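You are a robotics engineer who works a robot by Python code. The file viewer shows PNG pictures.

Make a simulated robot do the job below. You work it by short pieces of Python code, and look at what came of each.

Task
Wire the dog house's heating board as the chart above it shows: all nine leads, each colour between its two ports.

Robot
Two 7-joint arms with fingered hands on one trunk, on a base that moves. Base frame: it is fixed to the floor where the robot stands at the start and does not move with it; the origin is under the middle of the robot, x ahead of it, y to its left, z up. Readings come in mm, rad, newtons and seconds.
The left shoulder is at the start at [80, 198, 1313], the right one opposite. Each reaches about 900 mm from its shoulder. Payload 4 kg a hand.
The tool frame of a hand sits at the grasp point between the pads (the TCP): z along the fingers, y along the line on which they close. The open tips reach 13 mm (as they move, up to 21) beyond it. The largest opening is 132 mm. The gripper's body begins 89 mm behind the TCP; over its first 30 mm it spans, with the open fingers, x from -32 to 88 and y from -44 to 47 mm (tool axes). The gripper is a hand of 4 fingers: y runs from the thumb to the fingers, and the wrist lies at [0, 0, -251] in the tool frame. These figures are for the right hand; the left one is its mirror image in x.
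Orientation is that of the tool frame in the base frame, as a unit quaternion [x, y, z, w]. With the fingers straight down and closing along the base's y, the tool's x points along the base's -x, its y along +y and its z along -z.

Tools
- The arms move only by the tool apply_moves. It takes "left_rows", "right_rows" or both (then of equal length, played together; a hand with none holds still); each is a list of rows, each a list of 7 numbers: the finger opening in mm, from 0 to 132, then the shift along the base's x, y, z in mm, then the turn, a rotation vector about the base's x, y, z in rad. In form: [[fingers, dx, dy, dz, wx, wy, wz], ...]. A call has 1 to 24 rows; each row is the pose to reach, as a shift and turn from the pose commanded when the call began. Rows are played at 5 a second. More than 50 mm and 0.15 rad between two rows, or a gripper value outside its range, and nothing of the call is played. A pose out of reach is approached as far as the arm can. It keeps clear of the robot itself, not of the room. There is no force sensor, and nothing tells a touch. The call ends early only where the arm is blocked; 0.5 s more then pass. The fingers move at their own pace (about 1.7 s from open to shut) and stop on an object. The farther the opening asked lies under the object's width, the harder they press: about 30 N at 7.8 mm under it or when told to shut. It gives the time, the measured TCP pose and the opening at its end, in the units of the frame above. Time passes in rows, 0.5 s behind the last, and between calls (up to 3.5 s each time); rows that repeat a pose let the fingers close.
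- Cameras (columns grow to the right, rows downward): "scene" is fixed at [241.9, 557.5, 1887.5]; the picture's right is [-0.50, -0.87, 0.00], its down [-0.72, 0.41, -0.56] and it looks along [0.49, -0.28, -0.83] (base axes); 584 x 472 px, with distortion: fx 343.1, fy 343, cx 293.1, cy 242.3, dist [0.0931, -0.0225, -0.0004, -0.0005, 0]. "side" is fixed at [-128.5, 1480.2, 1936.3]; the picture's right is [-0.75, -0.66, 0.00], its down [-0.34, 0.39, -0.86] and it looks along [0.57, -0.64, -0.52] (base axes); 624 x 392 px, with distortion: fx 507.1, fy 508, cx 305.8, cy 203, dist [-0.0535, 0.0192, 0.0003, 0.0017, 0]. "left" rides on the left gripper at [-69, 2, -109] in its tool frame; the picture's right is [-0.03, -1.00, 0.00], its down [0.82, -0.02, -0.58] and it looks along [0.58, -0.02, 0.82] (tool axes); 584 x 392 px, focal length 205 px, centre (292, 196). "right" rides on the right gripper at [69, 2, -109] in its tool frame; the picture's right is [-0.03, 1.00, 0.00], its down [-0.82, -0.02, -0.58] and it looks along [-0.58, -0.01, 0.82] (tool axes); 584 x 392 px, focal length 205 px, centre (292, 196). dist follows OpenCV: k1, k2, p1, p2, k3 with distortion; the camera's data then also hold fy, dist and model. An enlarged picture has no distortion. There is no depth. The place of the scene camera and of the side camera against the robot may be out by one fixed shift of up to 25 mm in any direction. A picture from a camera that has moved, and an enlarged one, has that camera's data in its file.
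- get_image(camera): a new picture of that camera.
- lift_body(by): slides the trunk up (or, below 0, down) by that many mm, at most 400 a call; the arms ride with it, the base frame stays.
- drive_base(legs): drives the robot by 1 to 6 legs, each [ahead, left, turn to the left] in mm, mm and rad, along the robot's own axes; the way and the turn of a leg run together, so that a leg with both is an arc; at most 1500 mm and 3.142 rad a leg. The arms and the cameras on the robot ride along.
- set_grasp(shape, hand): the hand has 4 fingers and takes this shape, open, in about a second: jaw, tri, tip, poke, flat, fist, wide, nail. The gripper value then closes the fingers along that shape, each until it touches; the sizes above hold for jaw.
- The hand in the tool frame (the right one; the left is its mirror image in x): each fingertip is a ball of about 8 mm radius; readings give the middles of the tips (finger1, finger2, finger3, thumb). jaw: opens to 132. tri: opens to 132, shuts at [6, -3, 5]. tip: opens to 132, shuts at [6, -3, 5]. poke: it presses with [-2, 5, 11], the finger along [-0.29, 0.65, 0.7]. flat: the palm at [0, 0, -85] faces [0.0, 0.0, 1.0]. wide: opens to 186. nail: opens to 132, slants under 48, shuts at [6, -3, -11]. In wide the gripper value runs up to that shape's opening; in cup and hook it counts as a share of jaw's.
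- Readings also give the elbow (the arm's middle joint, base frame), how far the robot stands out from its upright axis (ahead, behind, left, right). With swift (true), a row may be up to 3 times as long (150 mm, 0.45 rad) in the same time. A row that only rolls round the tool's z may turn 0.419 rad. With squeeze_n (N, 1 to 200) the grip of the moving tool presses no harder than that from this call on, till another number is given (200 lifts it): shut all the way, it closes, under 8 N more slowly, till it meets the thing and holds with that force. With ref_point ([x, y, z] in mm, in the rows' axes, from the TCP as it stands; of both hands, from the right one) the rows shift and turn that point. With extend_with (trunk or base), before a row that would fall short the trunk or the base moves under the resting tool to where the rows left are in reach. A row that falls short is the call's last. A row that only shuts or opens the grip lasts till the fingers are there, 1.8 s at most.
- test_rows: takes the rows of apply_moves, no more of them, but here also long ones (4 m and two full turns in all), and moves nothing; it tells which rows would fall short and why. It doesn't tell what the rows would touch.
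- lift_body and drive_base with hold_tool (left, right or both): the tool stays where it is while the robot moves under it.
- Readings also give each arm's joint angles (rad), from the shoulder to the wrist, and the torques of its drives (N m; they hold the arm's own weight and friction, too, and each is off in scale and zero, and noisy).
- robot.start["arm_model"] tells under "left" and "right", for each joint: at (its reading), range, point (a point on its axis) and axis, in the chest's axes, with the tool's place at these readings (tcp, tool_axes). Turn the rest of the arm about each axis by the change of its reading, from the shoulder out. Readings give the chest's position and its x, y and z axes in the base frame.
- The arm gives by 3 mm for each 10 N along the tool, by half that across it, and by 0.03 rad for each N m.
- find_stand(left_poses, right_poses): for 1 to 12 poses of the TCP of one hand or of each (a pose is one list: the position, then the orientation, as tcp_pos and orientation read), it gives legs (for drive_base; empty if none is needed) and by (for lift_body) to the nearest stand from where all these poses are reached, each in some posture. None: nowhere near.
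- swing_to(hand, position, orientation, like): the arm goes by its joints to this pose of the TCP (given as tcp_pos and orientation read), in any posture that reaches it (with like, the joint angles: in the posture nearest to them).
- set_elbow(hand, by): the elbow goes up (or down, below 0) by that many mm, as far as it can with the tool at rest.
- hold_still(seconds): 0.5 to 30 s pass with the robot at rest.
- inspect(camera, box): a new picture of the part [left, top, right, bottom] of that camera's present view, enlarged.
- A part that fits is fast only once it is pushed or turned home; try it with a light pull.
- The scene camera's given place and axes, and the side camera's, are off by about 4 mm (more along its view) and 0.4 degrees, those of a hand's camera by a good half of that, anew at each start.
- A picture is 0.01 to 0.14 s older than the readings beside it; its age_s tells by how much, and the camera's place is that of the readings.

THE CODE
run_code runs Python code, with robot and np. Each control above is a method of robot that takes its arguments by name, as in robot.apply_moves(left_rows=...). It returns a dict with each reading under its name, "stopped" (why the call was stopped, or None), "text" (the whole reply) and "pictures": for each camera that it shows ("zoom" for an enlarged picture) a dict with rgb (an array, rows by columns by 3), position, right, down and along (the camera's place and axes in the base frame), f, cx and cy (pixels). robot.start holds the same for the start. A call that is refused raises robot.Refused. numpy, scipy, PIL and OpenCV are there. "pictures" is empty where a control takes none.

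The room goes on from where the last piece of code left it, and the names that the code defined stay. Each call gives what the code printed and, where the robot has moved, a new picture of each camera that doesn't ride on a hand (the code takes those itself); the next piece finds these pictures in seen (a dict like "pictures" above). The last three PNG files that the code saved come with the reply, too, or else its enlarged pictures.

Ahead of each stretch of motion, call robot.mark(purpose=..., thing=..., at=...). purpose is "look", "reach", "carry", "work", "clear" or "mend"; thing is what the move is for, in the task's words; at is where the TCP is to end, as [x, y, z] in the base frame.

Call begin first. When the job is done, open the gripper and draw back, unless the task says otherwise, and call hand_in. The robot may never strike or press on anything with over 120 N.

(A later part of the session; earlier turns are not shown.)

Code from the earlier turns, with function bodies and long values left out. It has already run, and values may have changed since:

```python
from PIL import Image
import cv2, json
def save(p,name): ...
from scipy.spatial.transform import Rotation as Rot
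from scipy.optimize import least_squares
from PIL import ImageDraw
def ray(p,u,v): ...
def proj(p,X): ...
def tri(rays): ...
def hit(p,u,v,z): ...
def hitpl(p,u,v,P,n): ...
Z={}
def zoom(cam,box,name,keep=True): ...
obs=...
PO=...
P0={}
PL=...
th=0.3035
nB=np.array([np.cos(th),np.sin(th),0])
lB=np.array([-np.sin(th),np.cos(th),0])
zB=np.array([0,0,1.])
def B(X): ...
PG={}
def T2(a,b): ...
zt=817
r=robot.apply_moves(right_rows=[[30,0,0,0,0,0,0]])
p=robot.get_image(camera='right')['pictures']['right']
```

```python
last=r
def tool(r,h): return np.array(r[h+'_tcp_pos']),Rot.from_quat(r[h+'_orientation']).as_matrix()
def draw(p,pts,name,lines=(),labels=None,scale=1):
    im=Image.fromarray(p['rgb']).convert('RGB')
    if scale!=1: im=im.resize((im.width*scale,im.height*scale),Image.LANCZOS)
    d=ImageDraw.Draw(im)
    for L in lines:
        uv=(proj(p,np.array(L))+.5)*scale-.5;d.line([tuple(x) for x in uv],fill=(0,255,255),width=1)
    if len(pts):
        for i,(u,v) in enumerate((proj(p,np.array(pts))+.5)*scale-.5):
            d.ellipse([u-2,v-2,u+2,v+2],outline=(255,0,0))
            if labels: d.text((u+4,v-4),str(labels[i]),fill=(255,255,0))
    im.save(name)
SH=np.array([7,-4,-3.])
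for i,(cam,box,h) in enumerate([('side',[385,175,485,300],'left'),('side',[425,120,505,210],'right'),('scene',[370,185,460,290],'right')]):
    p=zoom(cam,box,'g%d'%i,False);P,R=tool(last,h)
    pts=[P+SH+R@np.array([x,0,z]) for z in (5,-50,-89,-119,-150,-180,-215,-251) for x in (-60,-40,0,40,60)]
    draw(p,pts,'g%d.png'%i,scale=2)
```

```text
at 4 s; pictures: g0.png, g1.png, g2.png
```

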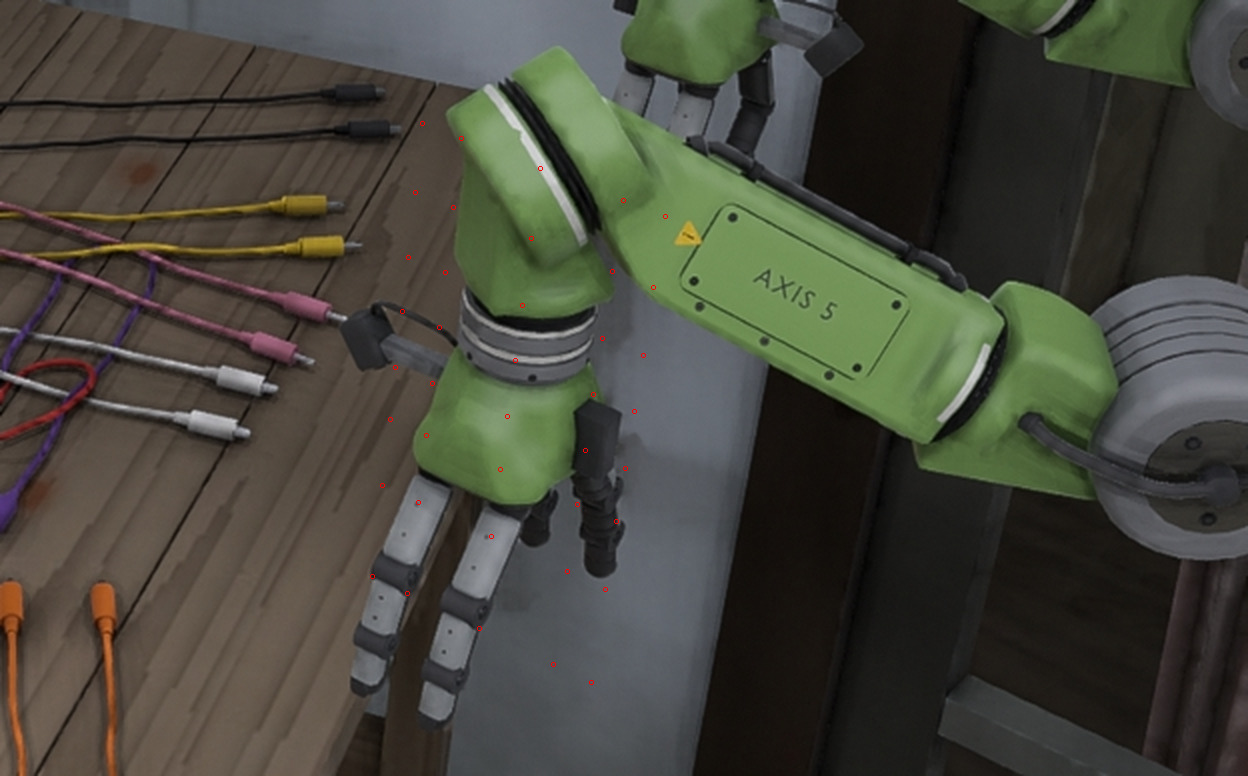

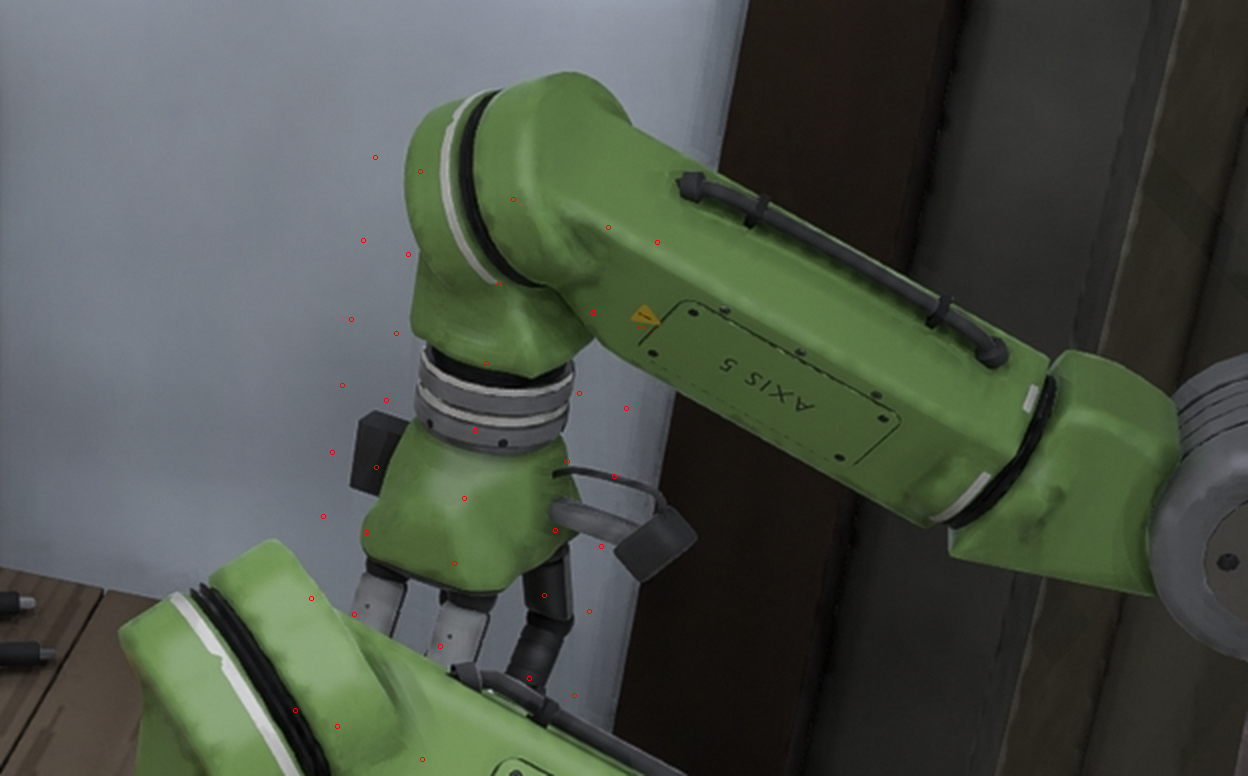

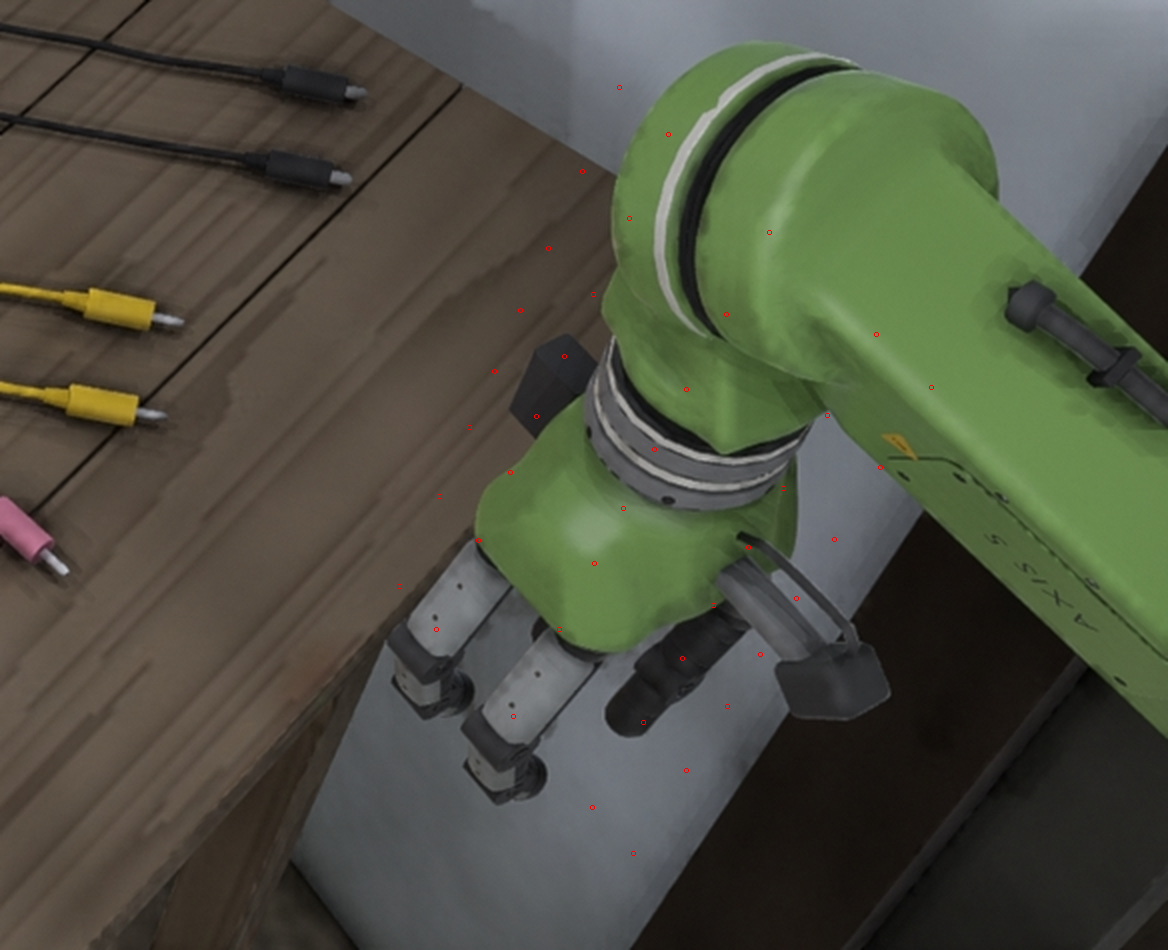

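```python
NP0=1081.8
def face(n,u,v,d=NP0): return B(hitpl(Z[n],u,v,nB*d,nB)).round(0)
print('inprobe stub tip',T2(('s1',150,272),('d1',256,173)),'base',face('s1',133,254),face('d1',236,166))
print('outprobe stub tip',T2(('s2',237,94),('d4',369,140)),'base',face('s2',222,80))
print('night dome',T2(('s3',350,148),('d2',390,90)), face('s3',343,112),face('s3',345,178))
print('disc',T2(('s3',128,304),('d2',297,173)))
print('inprobe corners',face('s1',48,255),face('s1',173,163),face('s1',224,272),face('s1',106,360))
print('heat mat',face('s1',247,88),face('s1',296,215),face('s1',429,92),face('d4',165,237),face('d4',298,118),face('d4',300,260))
print('thermostat',face('s1',176,335),face('s1',224,428),face('s2',263,152),face('s2',274,250))
print('outprobe',face('s2',160,60),face('s2',180,185),face('s2',270,112))
print('bowl',face('s3',50,295),face('s3',186,198),face('s3',187,338),face('s3',68,433))
print('night',face('s3',280,122),face('s3',402,47),face('s3',388,190),face('s3',280,272))
print('timer',face('s3',273,314),face('s3',272,405),face('s2',352,190))
print('doors',face('s3',335,262),face('s3',409,218),face('s3',402,300),face('s3',336,351))
print('vent',face('s4',30,150),face('s4',232,15),face('s4',319,148),face('s4',145,280))
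print('psu',face('s4',168,322),face('s4',340,190),face('s4',387,258),face('s4',222,388))
print('board top corner',T2(('s3',183,107),('d2',296,73)),T2(('s4',5,268),('d3',160,380)))
print('inprobe back corner',T2(('s1',131,121),('d1',213,88)))
```

```text
inprobe stub tip (array([1062.,  296., 1026.]), np.float64(1.0)) base [1082.  295. 1022.] [1082.  290. 1022.]
outprobe stub tip (array([1064.,  -72., 1024.]), np.float64(1.3)) base [1082.  -76. 1022.]
night dome (array([1074., -429., 1034.]), np.float64(2.5)) [1082. -425. 1064.] [1082. -433. 1006.]
disc (array([1079., -214., 1036.]), np.float64(1.0))
inprobe corners [1082.  331. 1060.] [1082.  256. 1062.] [1082.  257.  964.] [1082.  333.  965.]
heat mat [1082.  206. 1076.] [1082.  208.  966.] [1082.  109.  984.] [1082.  208. 1082.] [1082.    9. 1077.] [1082.   13.  956.]
thermostat [1082.  296.  945.] [1082.  297.  844.] [1082. -101.  940.] [1082. -100.  843.]
outprobe [1082.  -34. 1069.] [1082.  -33.  964.] [1082. -110.  969.]
bowl [1082. -151. 1083.] [1082. -271. 1084.] [1082. -272.  968.] [1082. -157.  963.]
night [1082. -360. 1091.] [1082. -484. 1083.] [1082. -485.  965.] [1082. -367.  964.]
timer [1082. -361.  930.] [1082. -364.  839.] [1082. -175.  842.]
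doors [1082. -429.  935.] [1082. -515.  922.] [1082. -518.  841.] [1082. -438.  843.]
vent [1082.  477. 1091.] [1082.  376. 1087.] [1082.  378.  965.] [1082.  479.  964.]
psu [1082.  485.  924.] [1082.  381.  925.] [1082.  382.  846.] [1082.  488.  846.]
board top corner (array([1137., -333., 1083.]), np.float64(6.3)) (array([1164.,  529.,  872.]), np.float64(37.3))
inprobe back corner (array([1121.,  254., 1058.]), np.float64(1.5))
at 4 s; pictures: none, as the robot has not moved
```

```python
def ortho(p,nr=(580,1100),lr=(-560,540),z=821,s=1.3):
    n=np.arange(nr[1],nr[0],-1/s);l=np.arange(lr[1],lr[0],-1/s)
    N,L=np.meshgrid(n,l,indexing='ij')
    X=N.reshape(-1,1)*nB+L.reshape(-1,1)*lB+z*zB
    uv=proj(p,X).astype(np.float32).reshape(N.shape+(2,))
    im=cv2.remap(p['rgb'],uv[...,0],uv[...,1],cv2.INTER_CUBIC)
    m=(uv[...,0]>1)&(uv[...,1]>1)&(uv[...,0]<p['rgb'].shape[1]-2)&(uv[...,1]<p['rgb'].shape[0]-2)
    return im,m
def tablemap(name='map.png',cam='scene',nr=(580,1100),lr=(-560,540),s=1.3,z=821,sh=np.zeros(3),tiles=(2,4)):
    full=robot.start['pictures'][cam];out=None
    ns=np.linspace(*nr,tiles[0]+1);ls=np.linspace(*lr,tiles[1]+1)
    for i in range(tiles[0]):
        for j in range(tiles[1]):
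            C=np.array([a*nB+b*lB+z*zB+sh for a in ns[i:i+2] for b in ls[j:j+2]]);uv=proj(full,C)
            p=robot.inspect(camera=cam,box=[int(uv[:,0].min()-3),int(uv[:,1].min()-3),int(uv[:,0].max()+4),int(uv[:,1].max()+4)])['pictures']['zoom']
            p=dict(p);p['position']=p['position']-sh
            im,m=ortho(p,nr,lr,z,s)
            if out is None: out=np.zeros_like(im)
            out[m]=im[m]
    im=Image.fromarray(out);d=ImageDraw.Draw(im)
    for n in range(int(np.ceil(nr[0]/100))*100,int(nr[1])+1,100):
        y=(nr[1]-n)*s;d.line([0,y,12,y],fill='cyan');d.text((14,y-5),str(n),fill='cyan')
        for l in range(int(np.ceil(lr[0]/100))*100,int(lr[1])+1,100):
            x=(lr[1]-l)*s;d.line([x-3,y,x+3,y],fill='cyan');d.line([x,y-3,x,y+3],fill='cyan')
    for l in range(int(np.ceil(lr[0]/100))*100,int(lr[1])+1,100):
        x=(lr[1]-l)*s;d.text((x-10,im.height-12),str(l),fill='cyan')
    im.save(name);return out
tablemap()
zoom('scene',[255,235,315,285],'a');zoom('scene',[285,190,345,245],'b')
```

```text
at 4 s; pictures: map.png, a.png, b.png
```

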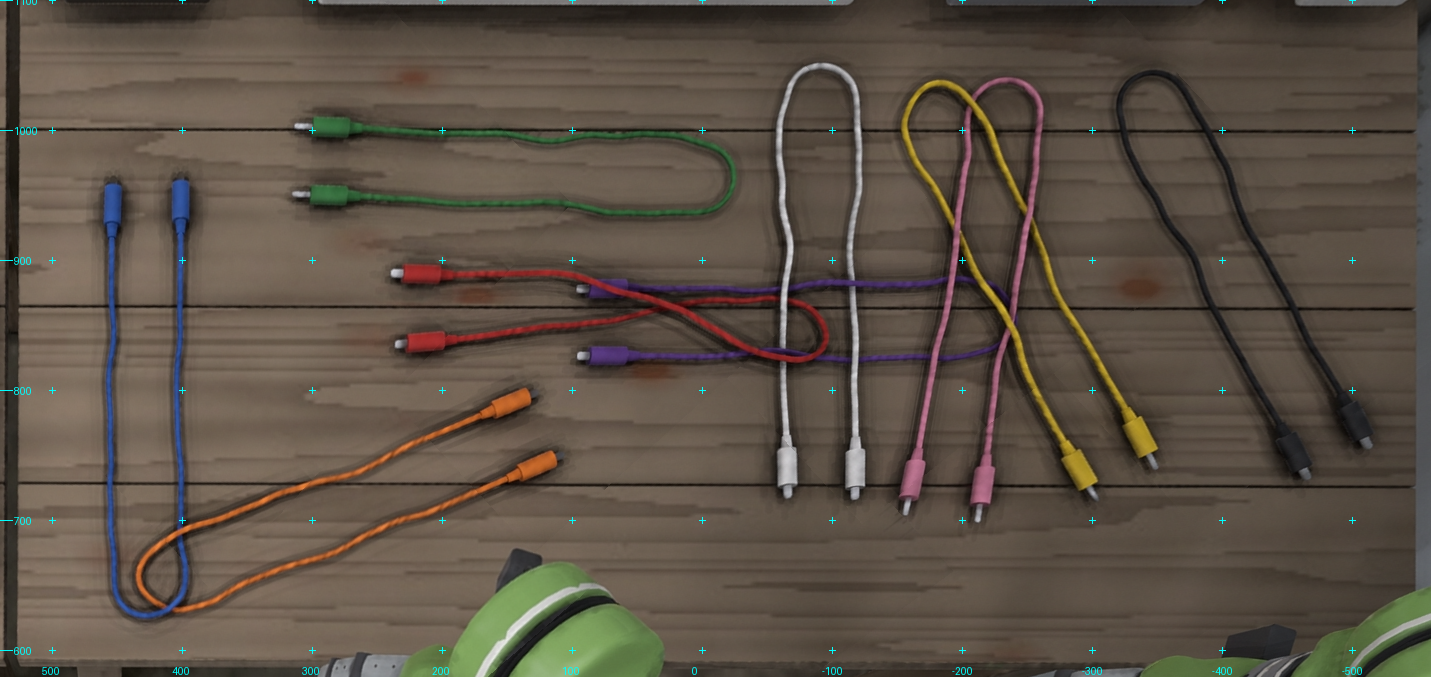

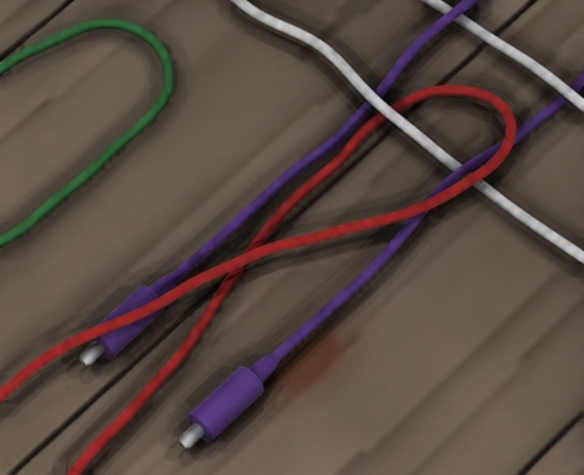

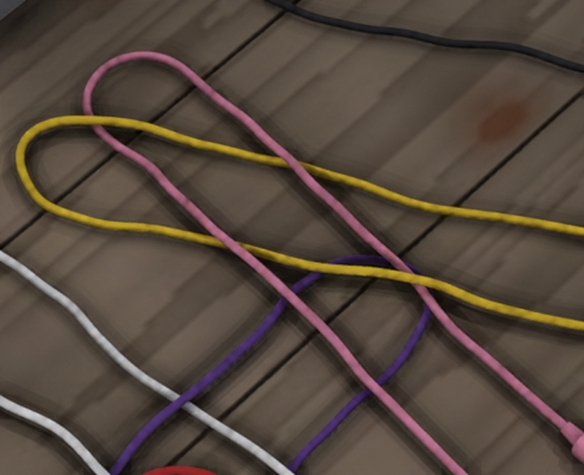

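```python
AM=robot.start['arm_model']
def rotm(a,t):
    a=np.asarray(a,float);a=a/np.linalg.norm(a);K=np.array([[0,-a[2],a[1]],[a[2],0,-a[0]],[-a[1],a[0],0]])
    return np.eye(3)+np.sin(t)*K+(1-np.cos(t))*K@K
def Rz(t): return rotm([0,0,1],t)
def fk(h,q):
    m=AM[h];R=np.eye(3);p=np.zeros(3);pts=[];axs=[]
    for i in range(7):
        a=np.array(m['axis'][i]);c=np.array(m['point'][i])
        pts.append(R@c+p);axs.append(R@a)
        Ri=rotm(a,q[i]-m['at'][i]);p=p+R@(c-Ri@c);R=R@Ri
    return R@np.array(m['tcp'])+p,R@np.array(m['tool_axes']).T,np.array(pts),np.array(axs)
def ik(h,P,R,q0,qn=None,it=60,margin=0.05):
    lim=np.array(AM[h]['range']);q=np.array(q0,float);mid=lim.mean(1);half=(lim[:,1]-lim[:,0])/2
    for k in range(it):
        p,Rc,pts,axs=fk(h,q)
        e=np.r_[(P-p)/200,Rot.from_matrix(R@Rc.T).as_rotvec()]
        J=np.vstack([np.cross(axs,p-pts).T/200,axs.T])
        Ji=J.T@np.linalg.inv(J@J.T+1e-3*np.eye(6))
        u=(q-mid)/half
        g=-0.25*u**5/half if qn is None else 0.2*(qn-q)
        dq=Ji@e+((np.eye(7)-np.linalg.pinv(J)@J)@g if k<it-10 else 0)
        dq*=min(1,0.3/(np.abs(dq).max()+1e-9))
        q=np.clip(q+dq,lim[:,0]+margin,lim[:,1]-margin)
    p,Rc,pts,axs=fk(h,q)
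    return q,np.linalg.norm(P-p)+200*np.linalg.norm(Rot.from_matrix(R@Rc.T).as_rotvec()),pts
def W(n,l,z): return n*nB+l*lB+z*zB
SX={'right':-1,'left':1}
def Rhand(h,yaw,t=0.,roll=0.):
    # yaw: plug direction against the board normal; t: fingers lean toward the plug's tip; roll>0: hand leans to the right of the plug
    d=Rz(th+yaw)@np.array([1.,0,0]);f=d*np.cos(t)+zB*np.sin(t);z=-zB*np.cos(t)+d*np.sin(t)
    x=SX[h]*f;R=np.stack([x,np.cross(z,x),z],1)
    return rotm(d,roll)@R
def GP(h): return np.array([18.*SX[h],0,5.])
D=np.radians
for h in ('left','right'):
    p,R,_,_=fk(h,last[h+'_joint angles']);print(h,p+last['chest position'],last[h+'_tcp_pos'])
tasks={'left':[(947,288,826,86,4,0),(999,286,826,84,4,0),(1053,-10,865,0,6,0),(1053,-70,985,0,4,0),(885,217,826,86,4,0),(834,214,826,95,4,0),(1053,440,865,0,6,0),(1053,262,865,0,6,0),(1053,298,985,0,4,0),(1053,432,985,0,4,0),(940,453,826,0,4,0),(788,148,826,-67,4,0),(740,128,826,-67,4,0),(700,-188,826,-178,4,0),(763,-338,826,-150,4,0)],
'right':[(737,-290,826,-144,4,0),(700,-188,826,-178,4,0),(725,-215,826,172,4,0),(1053,-476,865,0,6,0),(763,-338,826,-150,4,0),(1053,45,865,0,6,0),(731,-162,826,170,4,0),(741,-64,826,-178,4,0),(1053,-426,985,0,4,0),(776,-503,826,-149,4,0),(1053,-65,865,0,6,35),(824,73,826,89,4,0),(1053,-213,985,0,4,0)]}
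def check(nb,lb,hd,zc,verbose=True):
    C=W(nb,lb,zc);Rc=Rz(hd);bad=0
    for h in tasks:
        for n,l,z,yaw,t,ro in tasks[h]:
            R=Rhand(h,D(yaw),D(t),D(ro));P=W(n,l,z)-R@GP(h)
            best=None
            for q7 in (-2,0,2):
                q0=np.array(last[h+'_joint angles']);q0[6]=q7
                q,e,pts=ik(h,Rc.T@(P-C),Rc.T@R,q0)
                if best is None or e<best[1]-0.5: best=(q,e,pts)
                if e<1: break
            q,e,pts=best;pw=pts@Rc.T+C
            if verbose: print(h,(n,l,z,yaw),'err %.0f'%e,q.round(2),'J3',B(pw[2]).round(0),'J4',B(pw[3]).round(0))
            bad+=e>2
    return bad
check(390,-20,th,1313)
```

```text
left [407.192 398.158 990.045] [406.7, 399.4, 986.0]
right [527.122  -5.51  989.8  ] [527.9, -3.4, 988.3]
left (947, 288, 826, 86) err 0 [ 0.16  0.08  0.96  0.62  0.6  -2.    0.43] J3 [ 480.  178. 1146.] J4 [ 641.  204. 1092.]
left (999, 286, 826, 84) err 0 [ 0.14  0.39  0.62  0.61  0.57 -1.96  0.39] J3 [ 532.  185. 1159.] J4 [ 692.  208. 1101.]
left (1053, -10, 865, 0) err 0 [-0.33  0.65  0.39  0.62  0.58 -1.9  -0.63] J3 [ 564.  143. 1180.] J4 [ 718.   90. 1126.]
left (1053, -70, 985, 0) err 0 [-0.42  0.86  0.43  0.55  0.76 -2.22 -0.37] J3 [ 584.  124. 1204.] J4 [ 740.   54. 1193.]
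left (885, 217, 826, 86) err 0 [ 0.01 -0.28  1.17  0.81  0.65 -2.1   0.63] J3 [ 422.  176. 1152.] J4 [ 575.  178. 1075.]
left (834, 214, 826, 95) err 0 [ 0.   -0.46  1.19  1.03  0.7  -2.19  0.84] J3 [ 392.  176. 1163.] J4 [ 530.  177. 1061.]
left (1053, 440, 865, 0) err 0 [ 0.45  0.94  0.06  0.57  0.6  -1.78 -1.47] J3 [ 589.  236. 1215.] J4 [ 734.  306. 1155.]
left (1053, 262, 865, 0) err 0 [ 0.16  0.47  0.6   0.63  0.65 -1.95 -1.09] J3 [ 542.  188. 1164.] J4 [ 705.  214. 1115.]
left (1053, 298, 985, 0) err 0 [ 0.22  0.57  0.81  0.51  0.86 -2.31 -0.94] J3 [ 556.  196. 1172.] J4 [ 724.  233. 1176.]
left (1053, 432, 985, 0) err 0 [ 0.44  0.9   0.38  0.56  0.81 -2.21 -1.21] J3 [ 586.  232. 1209.] J4 [ 741.  304. 1195.]
left (940, 453, 826, 0) err 0 [ 0.56  0.3   0.69  0.66  0.67 -1.94 -1.5 ] J3 [ 509.  203. 1153.] J4 [ 645.  289. 1092.]
left (788, 148, 826, -67) err 0 [ 0.01 -0.61  1.01  1.43  0.89 -2.27 -1.91] J3 [ 371.  175. 1176.] J4 [ 470.  177. 1036.]
left (740, 128, 826, -67) err 0 [-0.06 -0.7   0.87  1.69  0.92 -2.32 -1.8 ] J3 [ 360.  183. 1185.] J4 [ 424.  179. 1026.]
left (700, -188, 826, -178) err 0 [-0.94  0.08  0.6   1.14  0.95 -2.37 -2.83] J3 [ 476.  166. 1146.] J4 [ 555.   58. 1038.]
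left (763, -338, 826, -150) err 0 [-0.99  0.96 -0.02  0.53  0.62 -1.78 -2.65] J3 [ 543.   62. 1217.] J4 [ 629.  -69. 1147.]
right (737, -290, 826, -144) err 0 [ 0.17 -0.69  1.13  1.35  0.81 -2.34  1.63] J3 [ 362. -201. 1184.] J4 [ 465. -218. 1047.]
right (700, -188, 826, -178) err 0 [-0.12 -0.83  1.15  1.46  0.88 -2.35  2.53] J3 [ 345. -233. 1199.] J4 [ 432. -223. 1051.]
right (725, -215, 826, 172) err 0 [ 0.   -0.77  1.2   1.33  0.87 -2.33  2.57] J3 [ 351. -218. 1192.] J4 [ 454. -218. 1055.]
right (1053, -476, 865, 0) err 0 [ 0.44  0.91  0.09  0.59  0.61 -1.8  -1.45] J3 [ 587. -276. 1210.] J4 [ 732. -345. 1150.]
right (763, -338, 826, -150) err 0 [ 0.3  -0.57  1.19  1.15  0.78 -2.29  1.57] J3 [ 381. -192. 1172.] J4 [ 502. -229. 1055.]
right (1053, 45, 865, 0) err 0 [-0.45  0.94  0.06  0.56  0.51 -1.78 -0.56] J3 [ 589. -159. 1214.] J4 [ 734.  -89. 1155.]
right (731, -162, 826, 170) err 0 [-0.17 -0.76  1.25  1.26  0.86 -2.29  2.75] J3 [ 354. -238. 1191.] J4 [ 464. -219. 1060.]
right (741, -64, 826, -178) err 0 [-0.47 -0.61  1.31  1.02  0.83 -2.24  2.81] J3 [ 381. -262. 1175.] J4 [ 503. -201. 1070.]
right (1053, -426, 985, 0) err 0 [ 0.36  0.74  0.59  0.53  0.84 -2.26 -1.11] J3 [ 574. -259. 1189.] J4 [ 734. -319. 1185.]
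right (776, -503, 826, -149) err 0 [ 0.67 -0.2   1.15  0.74  0.66 -2.12  1.09] J3 [ 441. -198. 1149.] J4 [ 565. -295. 1080.]
right (1053, -65, 865, 0) err 0 [-0.02  0.47  0.49  0.65  1.17 -1.8  -0.98] J3 [ 544. -217. 1164.] J4 [ 702. -215. 1097.]
right (824, 73, 826, 89) err 0 [-0.62 -0.14  1.04  0.81  0.75 -2.06 -1.8 ] J3 [ 449. -232. 1147.] J4 [ 574. -142. 1071.]
right (1053, -213, 985, 0) err 0 [-0.01  0.48  0.92  0.5   0.86 -2.33 -0.7 ] J3 [ 546. -218. 1165.] J4 [ 717. -216. 1172.]
at 4 s; pictures: none, as the robot has not moved
```

```python
p=zoom('right',[190,120,400,250],'a',False)
P,R=tool(last,'right')
draw(p,[P+R@np.array(f) for f in last['right_fingertips']],'a.png',scale=2)
p=zoom('right',[295,125,392,190],'b',False)
c=P+R@np.array(last['right_fingertips'][0]);dd=c-p['position'];dd/=np.linalg.norm(dd);e1=np.cross(dd,p['down']);e1/=np.linalg.norm(e1);e2=np.cross(dd,e1)
draw(p,[c],'b.png',lines=[[c+8*(np.cos(a)*e1+np.sin(a)*e2) for a in np.linspace(0,6.3,40)]],scale=2)
print(R.T@(p['position']-P),R.T@p['right'],R.T@p['down'],R.T@p['along'],p['f'],p['cx'],p['cy'])
```

```text
[  66.9      0.583 -108.601] [-0.026  1.     0.   ] [-0.817 -0.021 -0.576] [-0.576 -0.015  0.818] 1233.0 -18.1 427.8
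at 4 s; pictures: a.png, b.png
```

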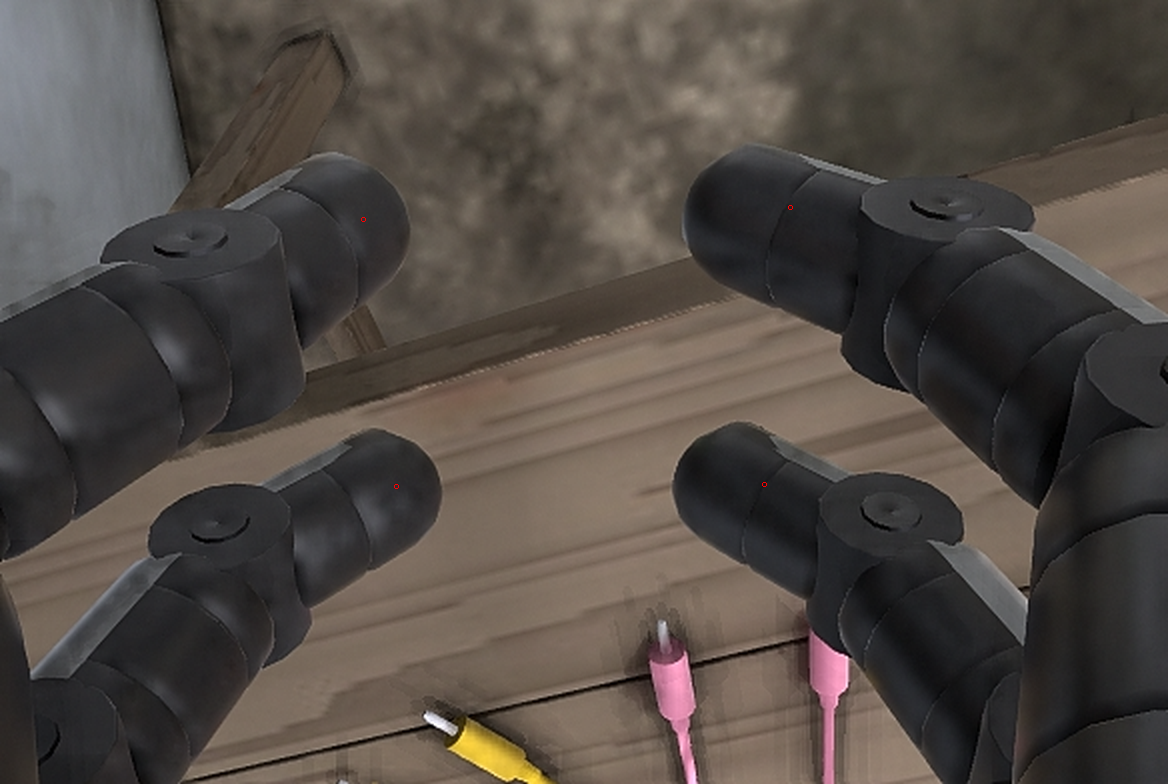

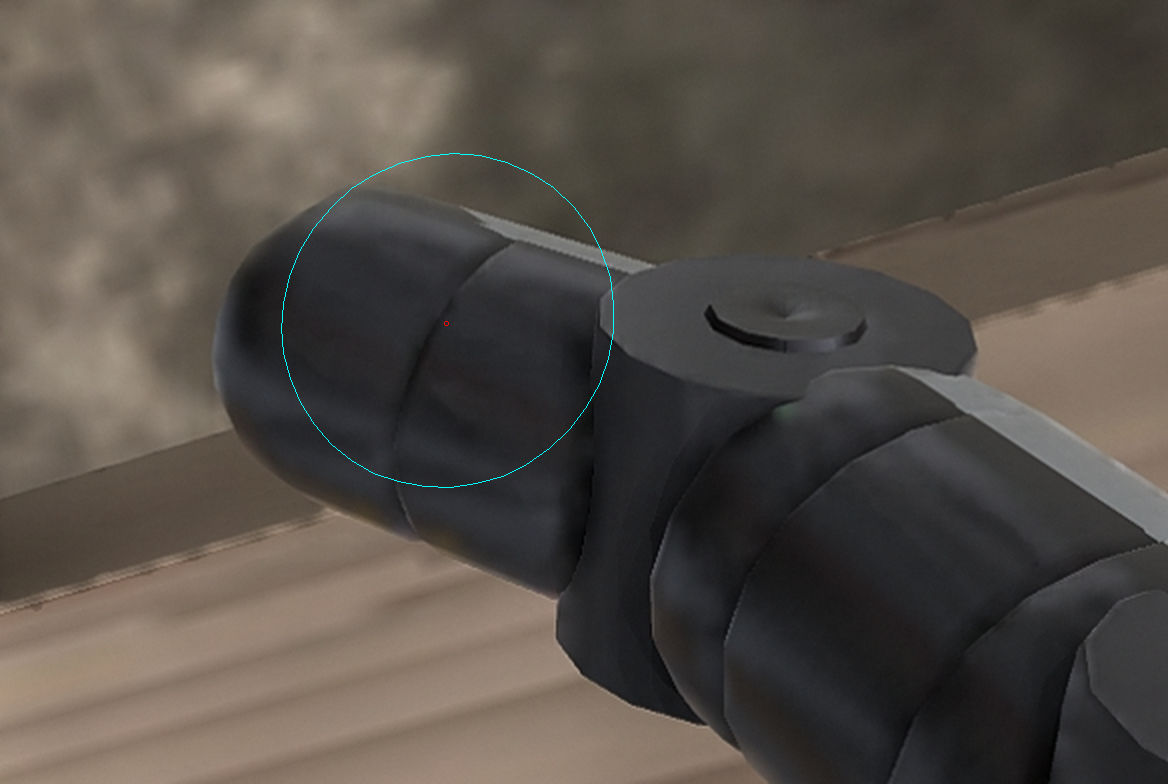

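```python
rr=robot.inspect(camera='right',box=[190,120,400,250]);print(rr.keys());p=rr['pictures']['zoom']
print(rr.get('right_tcp_pos'),rr.get('right_orientation'),p['position'])
rr=robot.get_image(camera='right');print(rr.keys());print(rr['text'][:600])
def toolcam(p,P,R):
    q=dict(p);q['position']=R.T@(p['position']-P)
    for k in ('right','down','along'): q[k]=R.T@p[k]
    return q
q=toolcam(p,*tool(last,'right'));q['position']=np.array([69,2,-109.])
for a,b in [((943,205),(891,511)),((189,238),(220,524))]:
    o1,d1=ray(q,a[0]/2-.25,a[1]/2-.25);o2,d2=ray(q,b[0]/2-.25,b[1]/2-.25)
    print(tri([(o1,d1),(o2+[36,0,0],d2)]))
for a,b in [((752,213),(728,477)),((341,221),(386,485))]:
    o1,d1=ray(q,a[0]/2-.25,a[1]/2-.25);o2,d2=ray(q,b[0]/2-.25,b[1]/2-.25)
    print('ball',tri([(o1,d1),(o2+[36,0,0],d2)]))
```

```text
dict_keys(['stopped', 'text', '2.78 times; it has an f, cx and cy of its own', 'pictures'])
None None [ 461.    -2.6 1096.9]
dict_keys(['stopped', 'text', 'taken', 'pictures'])
taken
(array([26.1  , 35.715, -9.3  ]), [np.float64(0.05451619614174725), np.float64(0.0545161961417229)])
(array([ 22.228, -39.107,  -3.981]), [np.float64(2.0037336455993584), np.float64(2.0037336455993597)])
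ball (array([18.169, 20.489,  8.316]), [np.float64(0.32745944801553467), np.float64(0.32745944801553084)])
ball (array([ 18.973, -23.747,   7.023]), [np.float64(0.3246936811319736), np.float64(0.32469368113197056)])
at 4 s; pictures: 053_zoom.png
```

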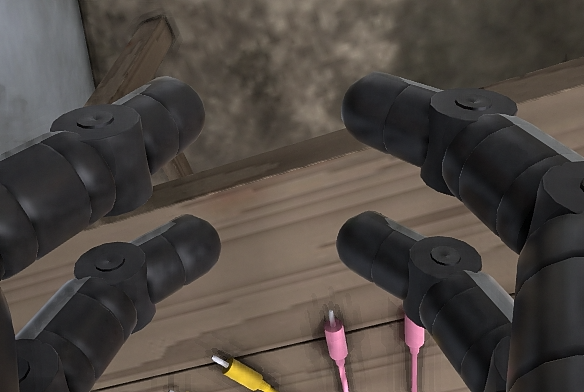

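```python
tg=W(390,-20,0);a=th
v=Rz(-a/2)@tg*(a/2)/np.sin(a/2);print(tg,v)
robot.mark(purpose='reach',thing='green lead',at=list(map(float,W(800,380,986))))
r=robot.drive_base(legs=[[float(v[0]),float(v[1]),float(a)]]);last=r;print(r['text'])
print(B(r['chest position']),B(r['left_tcp_pos']),B(r['right_tcp_pos']))
for c in ('left','right'):
    p=robot.get_image(camera=c)['pictures'][c];save(p,c+'.png');Z[c+'0']=p
    P,R=tool(r,c);print(R.T@(p['position']-P),R.T@p['right'],R.T@p['down'],R.T@p['along'])
```

```text
[378.153  97.47    0.   ] [390.037  39.336   0.   ]
t: 7.0
left_tcp_pos: [645.0, 598.9, 988.3]
left_orientation: [-0.151, 0.989, -0.001, 0.0]
left_grip_width: 131.8
left_shape: jaw
left_fingertips: [[-17.6, 74.5, 4.9], [18.5, 74.1, 5.3], [18.7, -74.4, 4.4], [-17.8, -74.3, 5.6]]
left_joint angles: [0.553, -0.473, 1.669, 0.836, 1.204, -2.761, 2.22]
left_joint torques: [-0.56, 11.16, 9.9, 5.27, -0.19, -0.04, 0.01]
left_elbow: [454.7, 378.8, 1137.3]
right_tcp_pos: [879.9, 249.7, 988.3]
right_orientation: [-0.151, 0.989, -0.002, -0.001]
right_grip_width: 29.2
right_shape: tip
right_fingertips: [[18.0, 22.9, 5.4], [-18.1, 22.7, 4.6], [-17.4, -23.0, 4.9], [18.0, -22.5, 5.0]]
right_joint angles: [-0.408, 0.124, 1.248, 0.62, 1.096, -2.641, -0.065]
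right_joint torques: [1.24, 19.3, 11.63, 6.26, -0.06, 0.03, 0.17]
right_elbow: [657.4, 56.0, 1149.8]
trunk travel left (down, up): [-723.0, 117.0]
robot x, y, heading: [371.9, 96.0, 0.301]
stands out: [575.0, 275.0, 482.0, 286.0]
chest position: [375.9, 98.2, 1313.9]
chest axes: [[0.9548, 0.2973, -0.0003], [-0.2973, 0.9548, -0.0007], [0.0001, 0.0008, 1.0]]
[ 388.068  -18.63  1313.9  ] [794.51  378.762 988.3  ] [914.311 -24.681 988.3  ]
[ -67.264    1.9   -108.724] [-0.024 -1.    -0.   ] [ 0.817 -0.02  -0.577] [ 0.577 -0.014  0.817]
[  69.618    1.687 -108.928] [-0.027  1.    -0.002] [-0.813 -0.023 -0.582] [-0.581 -0.014  0.813]
at 7 s; pictures: scene, side, left.png, right.png
```

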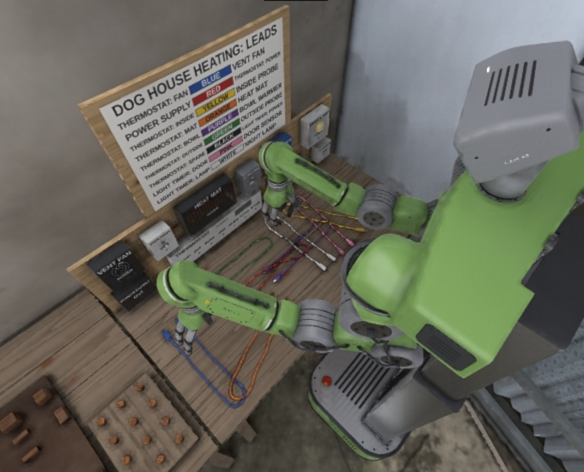

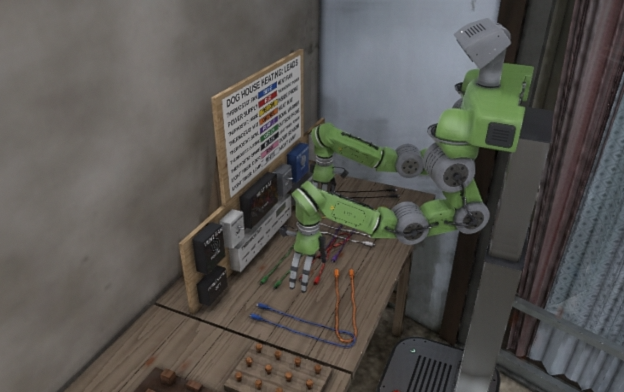

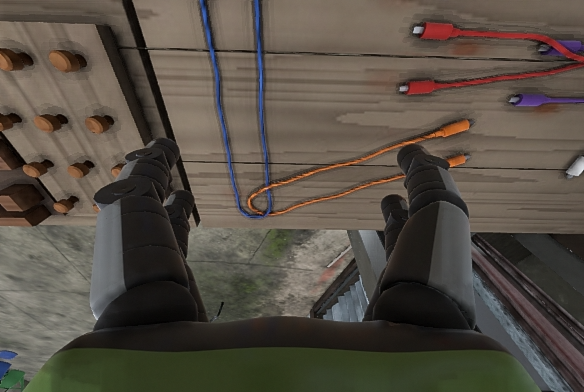

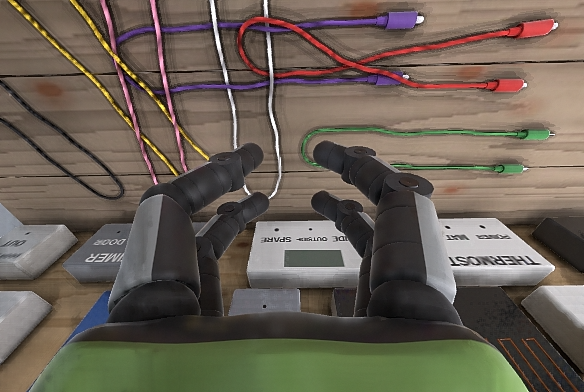

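```python
def zat(cam,full,X,name,w=97,h=65,keep=False):
    u,v=proj(full,X)[0];H,Wd=full['rgb'].shape[:2]
    u0=int(np.clip(u-w/2,0,Wd-w));v0=int(np.clip(v-h/2,0,H-h))
    return zoom(cam,[u0,v0,u0+w,v0+h],name,keep)
def sheet(ims,name,cols=2):
    w=max(i.shape[1] for i in ims);h=max(i.shape[0] for i in ims);rows=(len(ims)+cols-1)//cols
    S=np.zeros((rows*h,cols*w,3),np.uint8)
    for k,i in enumerate(ims): S[k//cols*h:k//cols*h+i.shape[0],k%cols*w:k%cols*w+i.shape[1]]=i
    Image.fromarray(S).save(name)
ims=[]
for i,b in enumerate([[255,205,352,270],[440,200,537,265],[70,205,167,270],[220,275,317,340],[487,115,584,180],[475,10,572,100]]):
    ims.append(zoom('right',b,'k%d'%i,False)['rgb'])
sheet(ims,'a.png')
ims=[]
for i,b in enumerate([[390,15,490,100],[420,105,517,170]]):
    ims.append(zoom('left',b,'m%d'%i,False)['rgb'])
sheet(ims,'b.png')
```

```text
at 7 s; pictures: a.png, b.png
```

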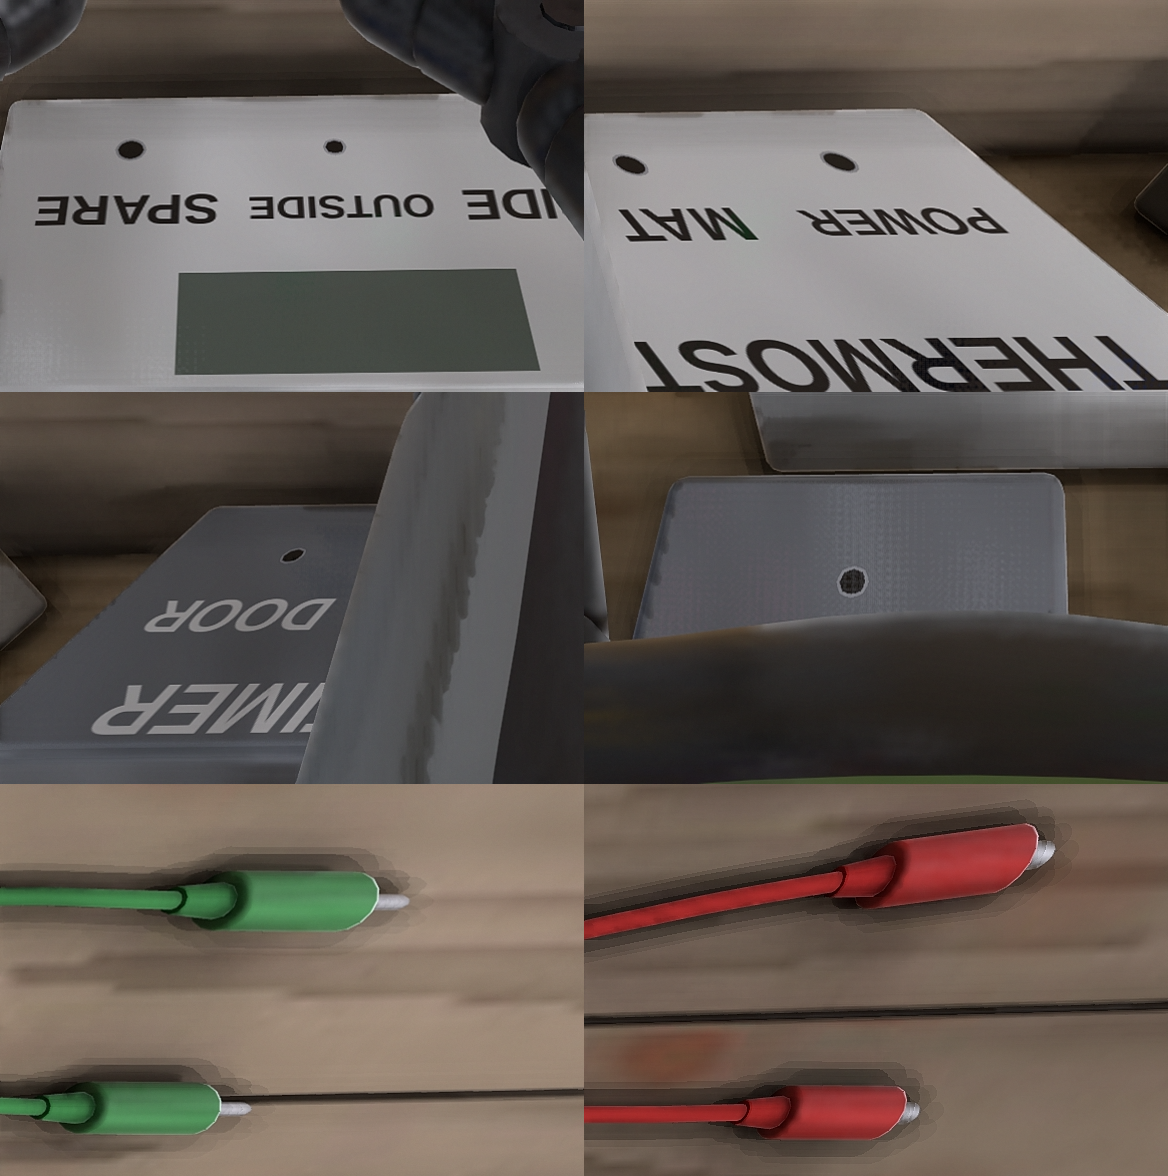

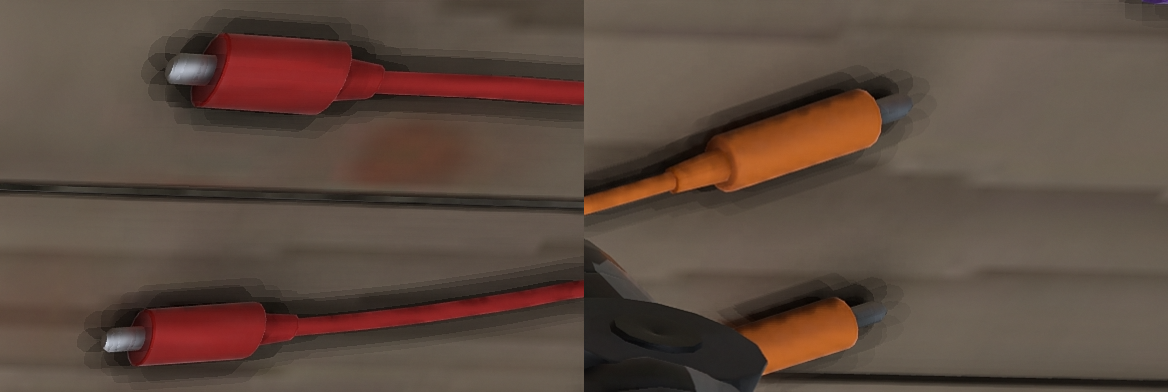

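```python
LOW=['PSU','T_POWER','T_MAT','T_BOWL','T_FAN','T_INSIDE','T_OUTSIDE','T_SPARE','L_POWER','L_LAMP','L_DOOR','DOORS']
UP=['VENT','INPROBE','HEATMAT','OUTPROBE','BOWLW','NIGHT'];PORTS=LOW+UP
OBS=[] # cam, pose id, picture, feature, u, v, sigma
def lite(p): return {k:v for k,v in p.items() if k!='rgb'}
def addobs(cam,pid,p,f,u,v,s=0.7): OBS.append((cam,pid,lite(p),f,u,v,s))
for k,v in PO.items():
    for n,u,w in v: addobs('scene' if n[0]=='s' else 'side',None,Z[n],k,u,w,0.8)
for k,v in obs.items(): addobs('right','r_start',Z['r1'],'T_'+k,*v[2],0.8)
for n,f,u,v in [('k0','T_SPARE',131,149.5),('k0','T_OUTSIDE',335,147),('k1','T_MAT',630-584,165),('k1','T_POWER',840-584,161.5),('k2','L_DOOR',293,555-392),('k3','OUTPROBE',852.5-584,582-392)]:
    addobs('right','r0',Z[n],f,u,v)
for k,(a,b) in PL.items():
    addobs('scene',None,Z[a[0]],k,*a[1],1.5);addobs('side',None,Z[b[0]],k,*b[1],1.5)
for n,c,f,u,v in [('k4','right','green2',407,902-784),('k4','right','green1',249,1108-784),('k5','right','red2',1049-584,851-784),('k5','right','red1',915-584,1111-784),('m0','left','red1',172,70),('m0','left','red2',107,340),('m1','left','orange1',906-584,105),('m1','left','orange2',882-584,311)]:
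    addobs(c,c[0]+'0',Z[n],f,u,v,2.0)
for f,u,v in [('red1',556,101),('red2',537,140),('green1',577,191),('orange1',428,96),('orange2',416,65),('pink1',103,99),('pink2',43,108),('white2',147,97)]:
    pass
def cmat(p): return np.stack([p['right'],p['down'],p['along']],1)
def adj(p,dw,dc):
    # dw: shift in the base frame, dc: (shift, turn) in camera axes
    q=dict(p);C=cmat(p);U,_,Vt=np.linalg.svd(C);C=U@Vt
    q['position']=p['position']+dw+C@dc[:3];C=C@Rot.from_rotvec(dc[3:]).as_matrix()
    q['right'],q['down'],q['along']=C.T;return q
CAL={}
def bundle(verbose=True):
    names={};x0=[];pri=[]
    def add(n,val,sig):
        val=np.atleast_1d(np.array(val,float));names[n]=slice(len(x0),len(x0)+len(val));x0.extend(val);pri.extend(np.broadcast_to(sig,val.shape))
    add('shift',[0,0,0],15)
    for c in ('scene','side'): add(c,np.zeros(6),[3,3,5,.005,.005,.005])
    for c in ('left','right'): add(c,np.zeros(6),[2,2,2.5,.003,.003,.003])
    for pid in sorted({o[1] for o in OBS if o[1]}): add(pid,np.zeros(6),[.8,.8,.8,.003,.003,.003])
    add('plane',[1075,0,865,985],[50,.05,50,50])
    for k in PORTS: add(k,B(P0[k])[1] if k in P0 else 109,50)
    for k in {o[3] for o in OBS}-set(PORTS): add(k,PG[k][0] if k in PG else FEAT[k],100)
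    x0=np.array(x0);pri=np.array(pri)
    def pt(x,k):
        if k in PORTS:
            pl=x[names['plane']];l=x[names[k]][0];return W(pl[0]+pl[1]*l,l,pl[2] if k in LOW else pl[3])
        return x[names[k]]
    def res(x):
        out=[]
        for cam,pid,p,f,u,v,s in OBS:
            q=adj(p,x[names['shift']],x[names[cam]]) if pid is None else adj(p,0,x[names[cam]]+x[names[pid]])
            out.extend((proj(q,pt(x,f))[0]-[u,v])/s)
        return np.r_[out,(x-x0)/pri]
    xs=x0.copy()
    for n,s in names.items():
        if n in CAL: xs[s]=CAL[n]
    sol=least_squares(res,xs,x_scale=np.minimum(pri,3),loss='soft_l1',f_scale=2,max_nfev=25)
    for n,s in names.items(): CAL[n]=sol.x[s]
    cov=np.sqrt(np.diag(np.linalg.inv(sol.jac.T@sol.jac)))
    global PORT;PORT={k:pt(sol.x,k) for k in PORTS}
    if verbose:
        print('rms',np.sqrt(np.mean(sol.fun[:2*len(OBS)]**2)))
        for n in ('shift','scene','side','left','right','plane'): print(n,CAL[n].round(4),cov[names[n]].round(4))
        print({k:round(float(CAL[k][0]),1) for k in PORTS})
FEAT={}
import time;t0=time.time();bundle();print(time.time()-t0)
print({k:B(CAL[k]).round(1) for k in PG})
```

```text
rms 0.5128232063983283
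shift [-5.735 10.225 -0.036] [4.681 4.694 4.84 ]
scene [ 0.75   0.433  0.755 -0.001 -0.001 -0.002] [2.7   2.627 3.62  0.002 0.003 0.002]
side [-0.868 -0.15  -1.842 -0.    -0.    -0.003] [2.673 2.59  4.25  0.001 0.002 0.002]
left [ 1.426 -0.827 -0.59   0.001 -0.     0.001] [1.829 1.758 1.987 0.003 0.003 0.003]
right [ 0.466 -0.773 -1.173 -0.001  0.    -0.002] [1.758 1.731 2.007 0.003 0.002 0.002]
plane [1078.889    0.     861.452  982.423] [2.162 0.003 2.416 2.162]
{'PSU': 449.4, 'T_POWER': 272.6, 'T_MAT': 218.3, 'T_BOWL': 163.9, 'T_FAN': 109.6, 'T_INSIDE': 55.3, 'T_OUTSIDE': 1.0, 'T_SPARE': -53.4, 'L_POWER': -200.4, 'L_LAMP': -256.2, 'L_DOOR': -311.9, 'DOORS': -463.5, 'VENT': 441.7, 'INPROBE': 308.4, 'HEATMAT': 122.3, 'OUTPROBE': -59.3, 'BOWLW': -199.5, 'NIGHT': -412.4}
47.426151752471924
{'green1': array([997.1, 326.7, 823.4]), 'green2': array([945.1, 328. , 823.9]), 'blue1': array([961.8, 413.7, 821.7]), 'blue2': array([957.8, 465.7, 822.2]), 'red1': array([884.3, 252. , 823.8]), 'red2': array([829.9, 248.9, 823.8]), 'purple2': array([821.5, 108.3, 823.5]), 'orange1': array([793.7, 142.6, 826.3]), 'orange2': array([746.1, 122. , 825.6]), 'white1': array([714.4, -50.8, 824.2]), 'white2': array([ 712.7, -101.7,  824.7]), 'pink1': array([ 700.4, -138.7,  825.7]), 'pink2': array([ 695.5, -195.1,  825. ]), 'yellow1': array([ 712.1, -290.5,  819.7]), 'yellow2': array([ 736.6, -336.6,  819.2]), 'black1': array([ 728.6, -449.2,  823.4]), 'black2': array([ 753.2, -498.5,  821.2])}
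at 7 s; pictures: none, as the robot has not moved
```

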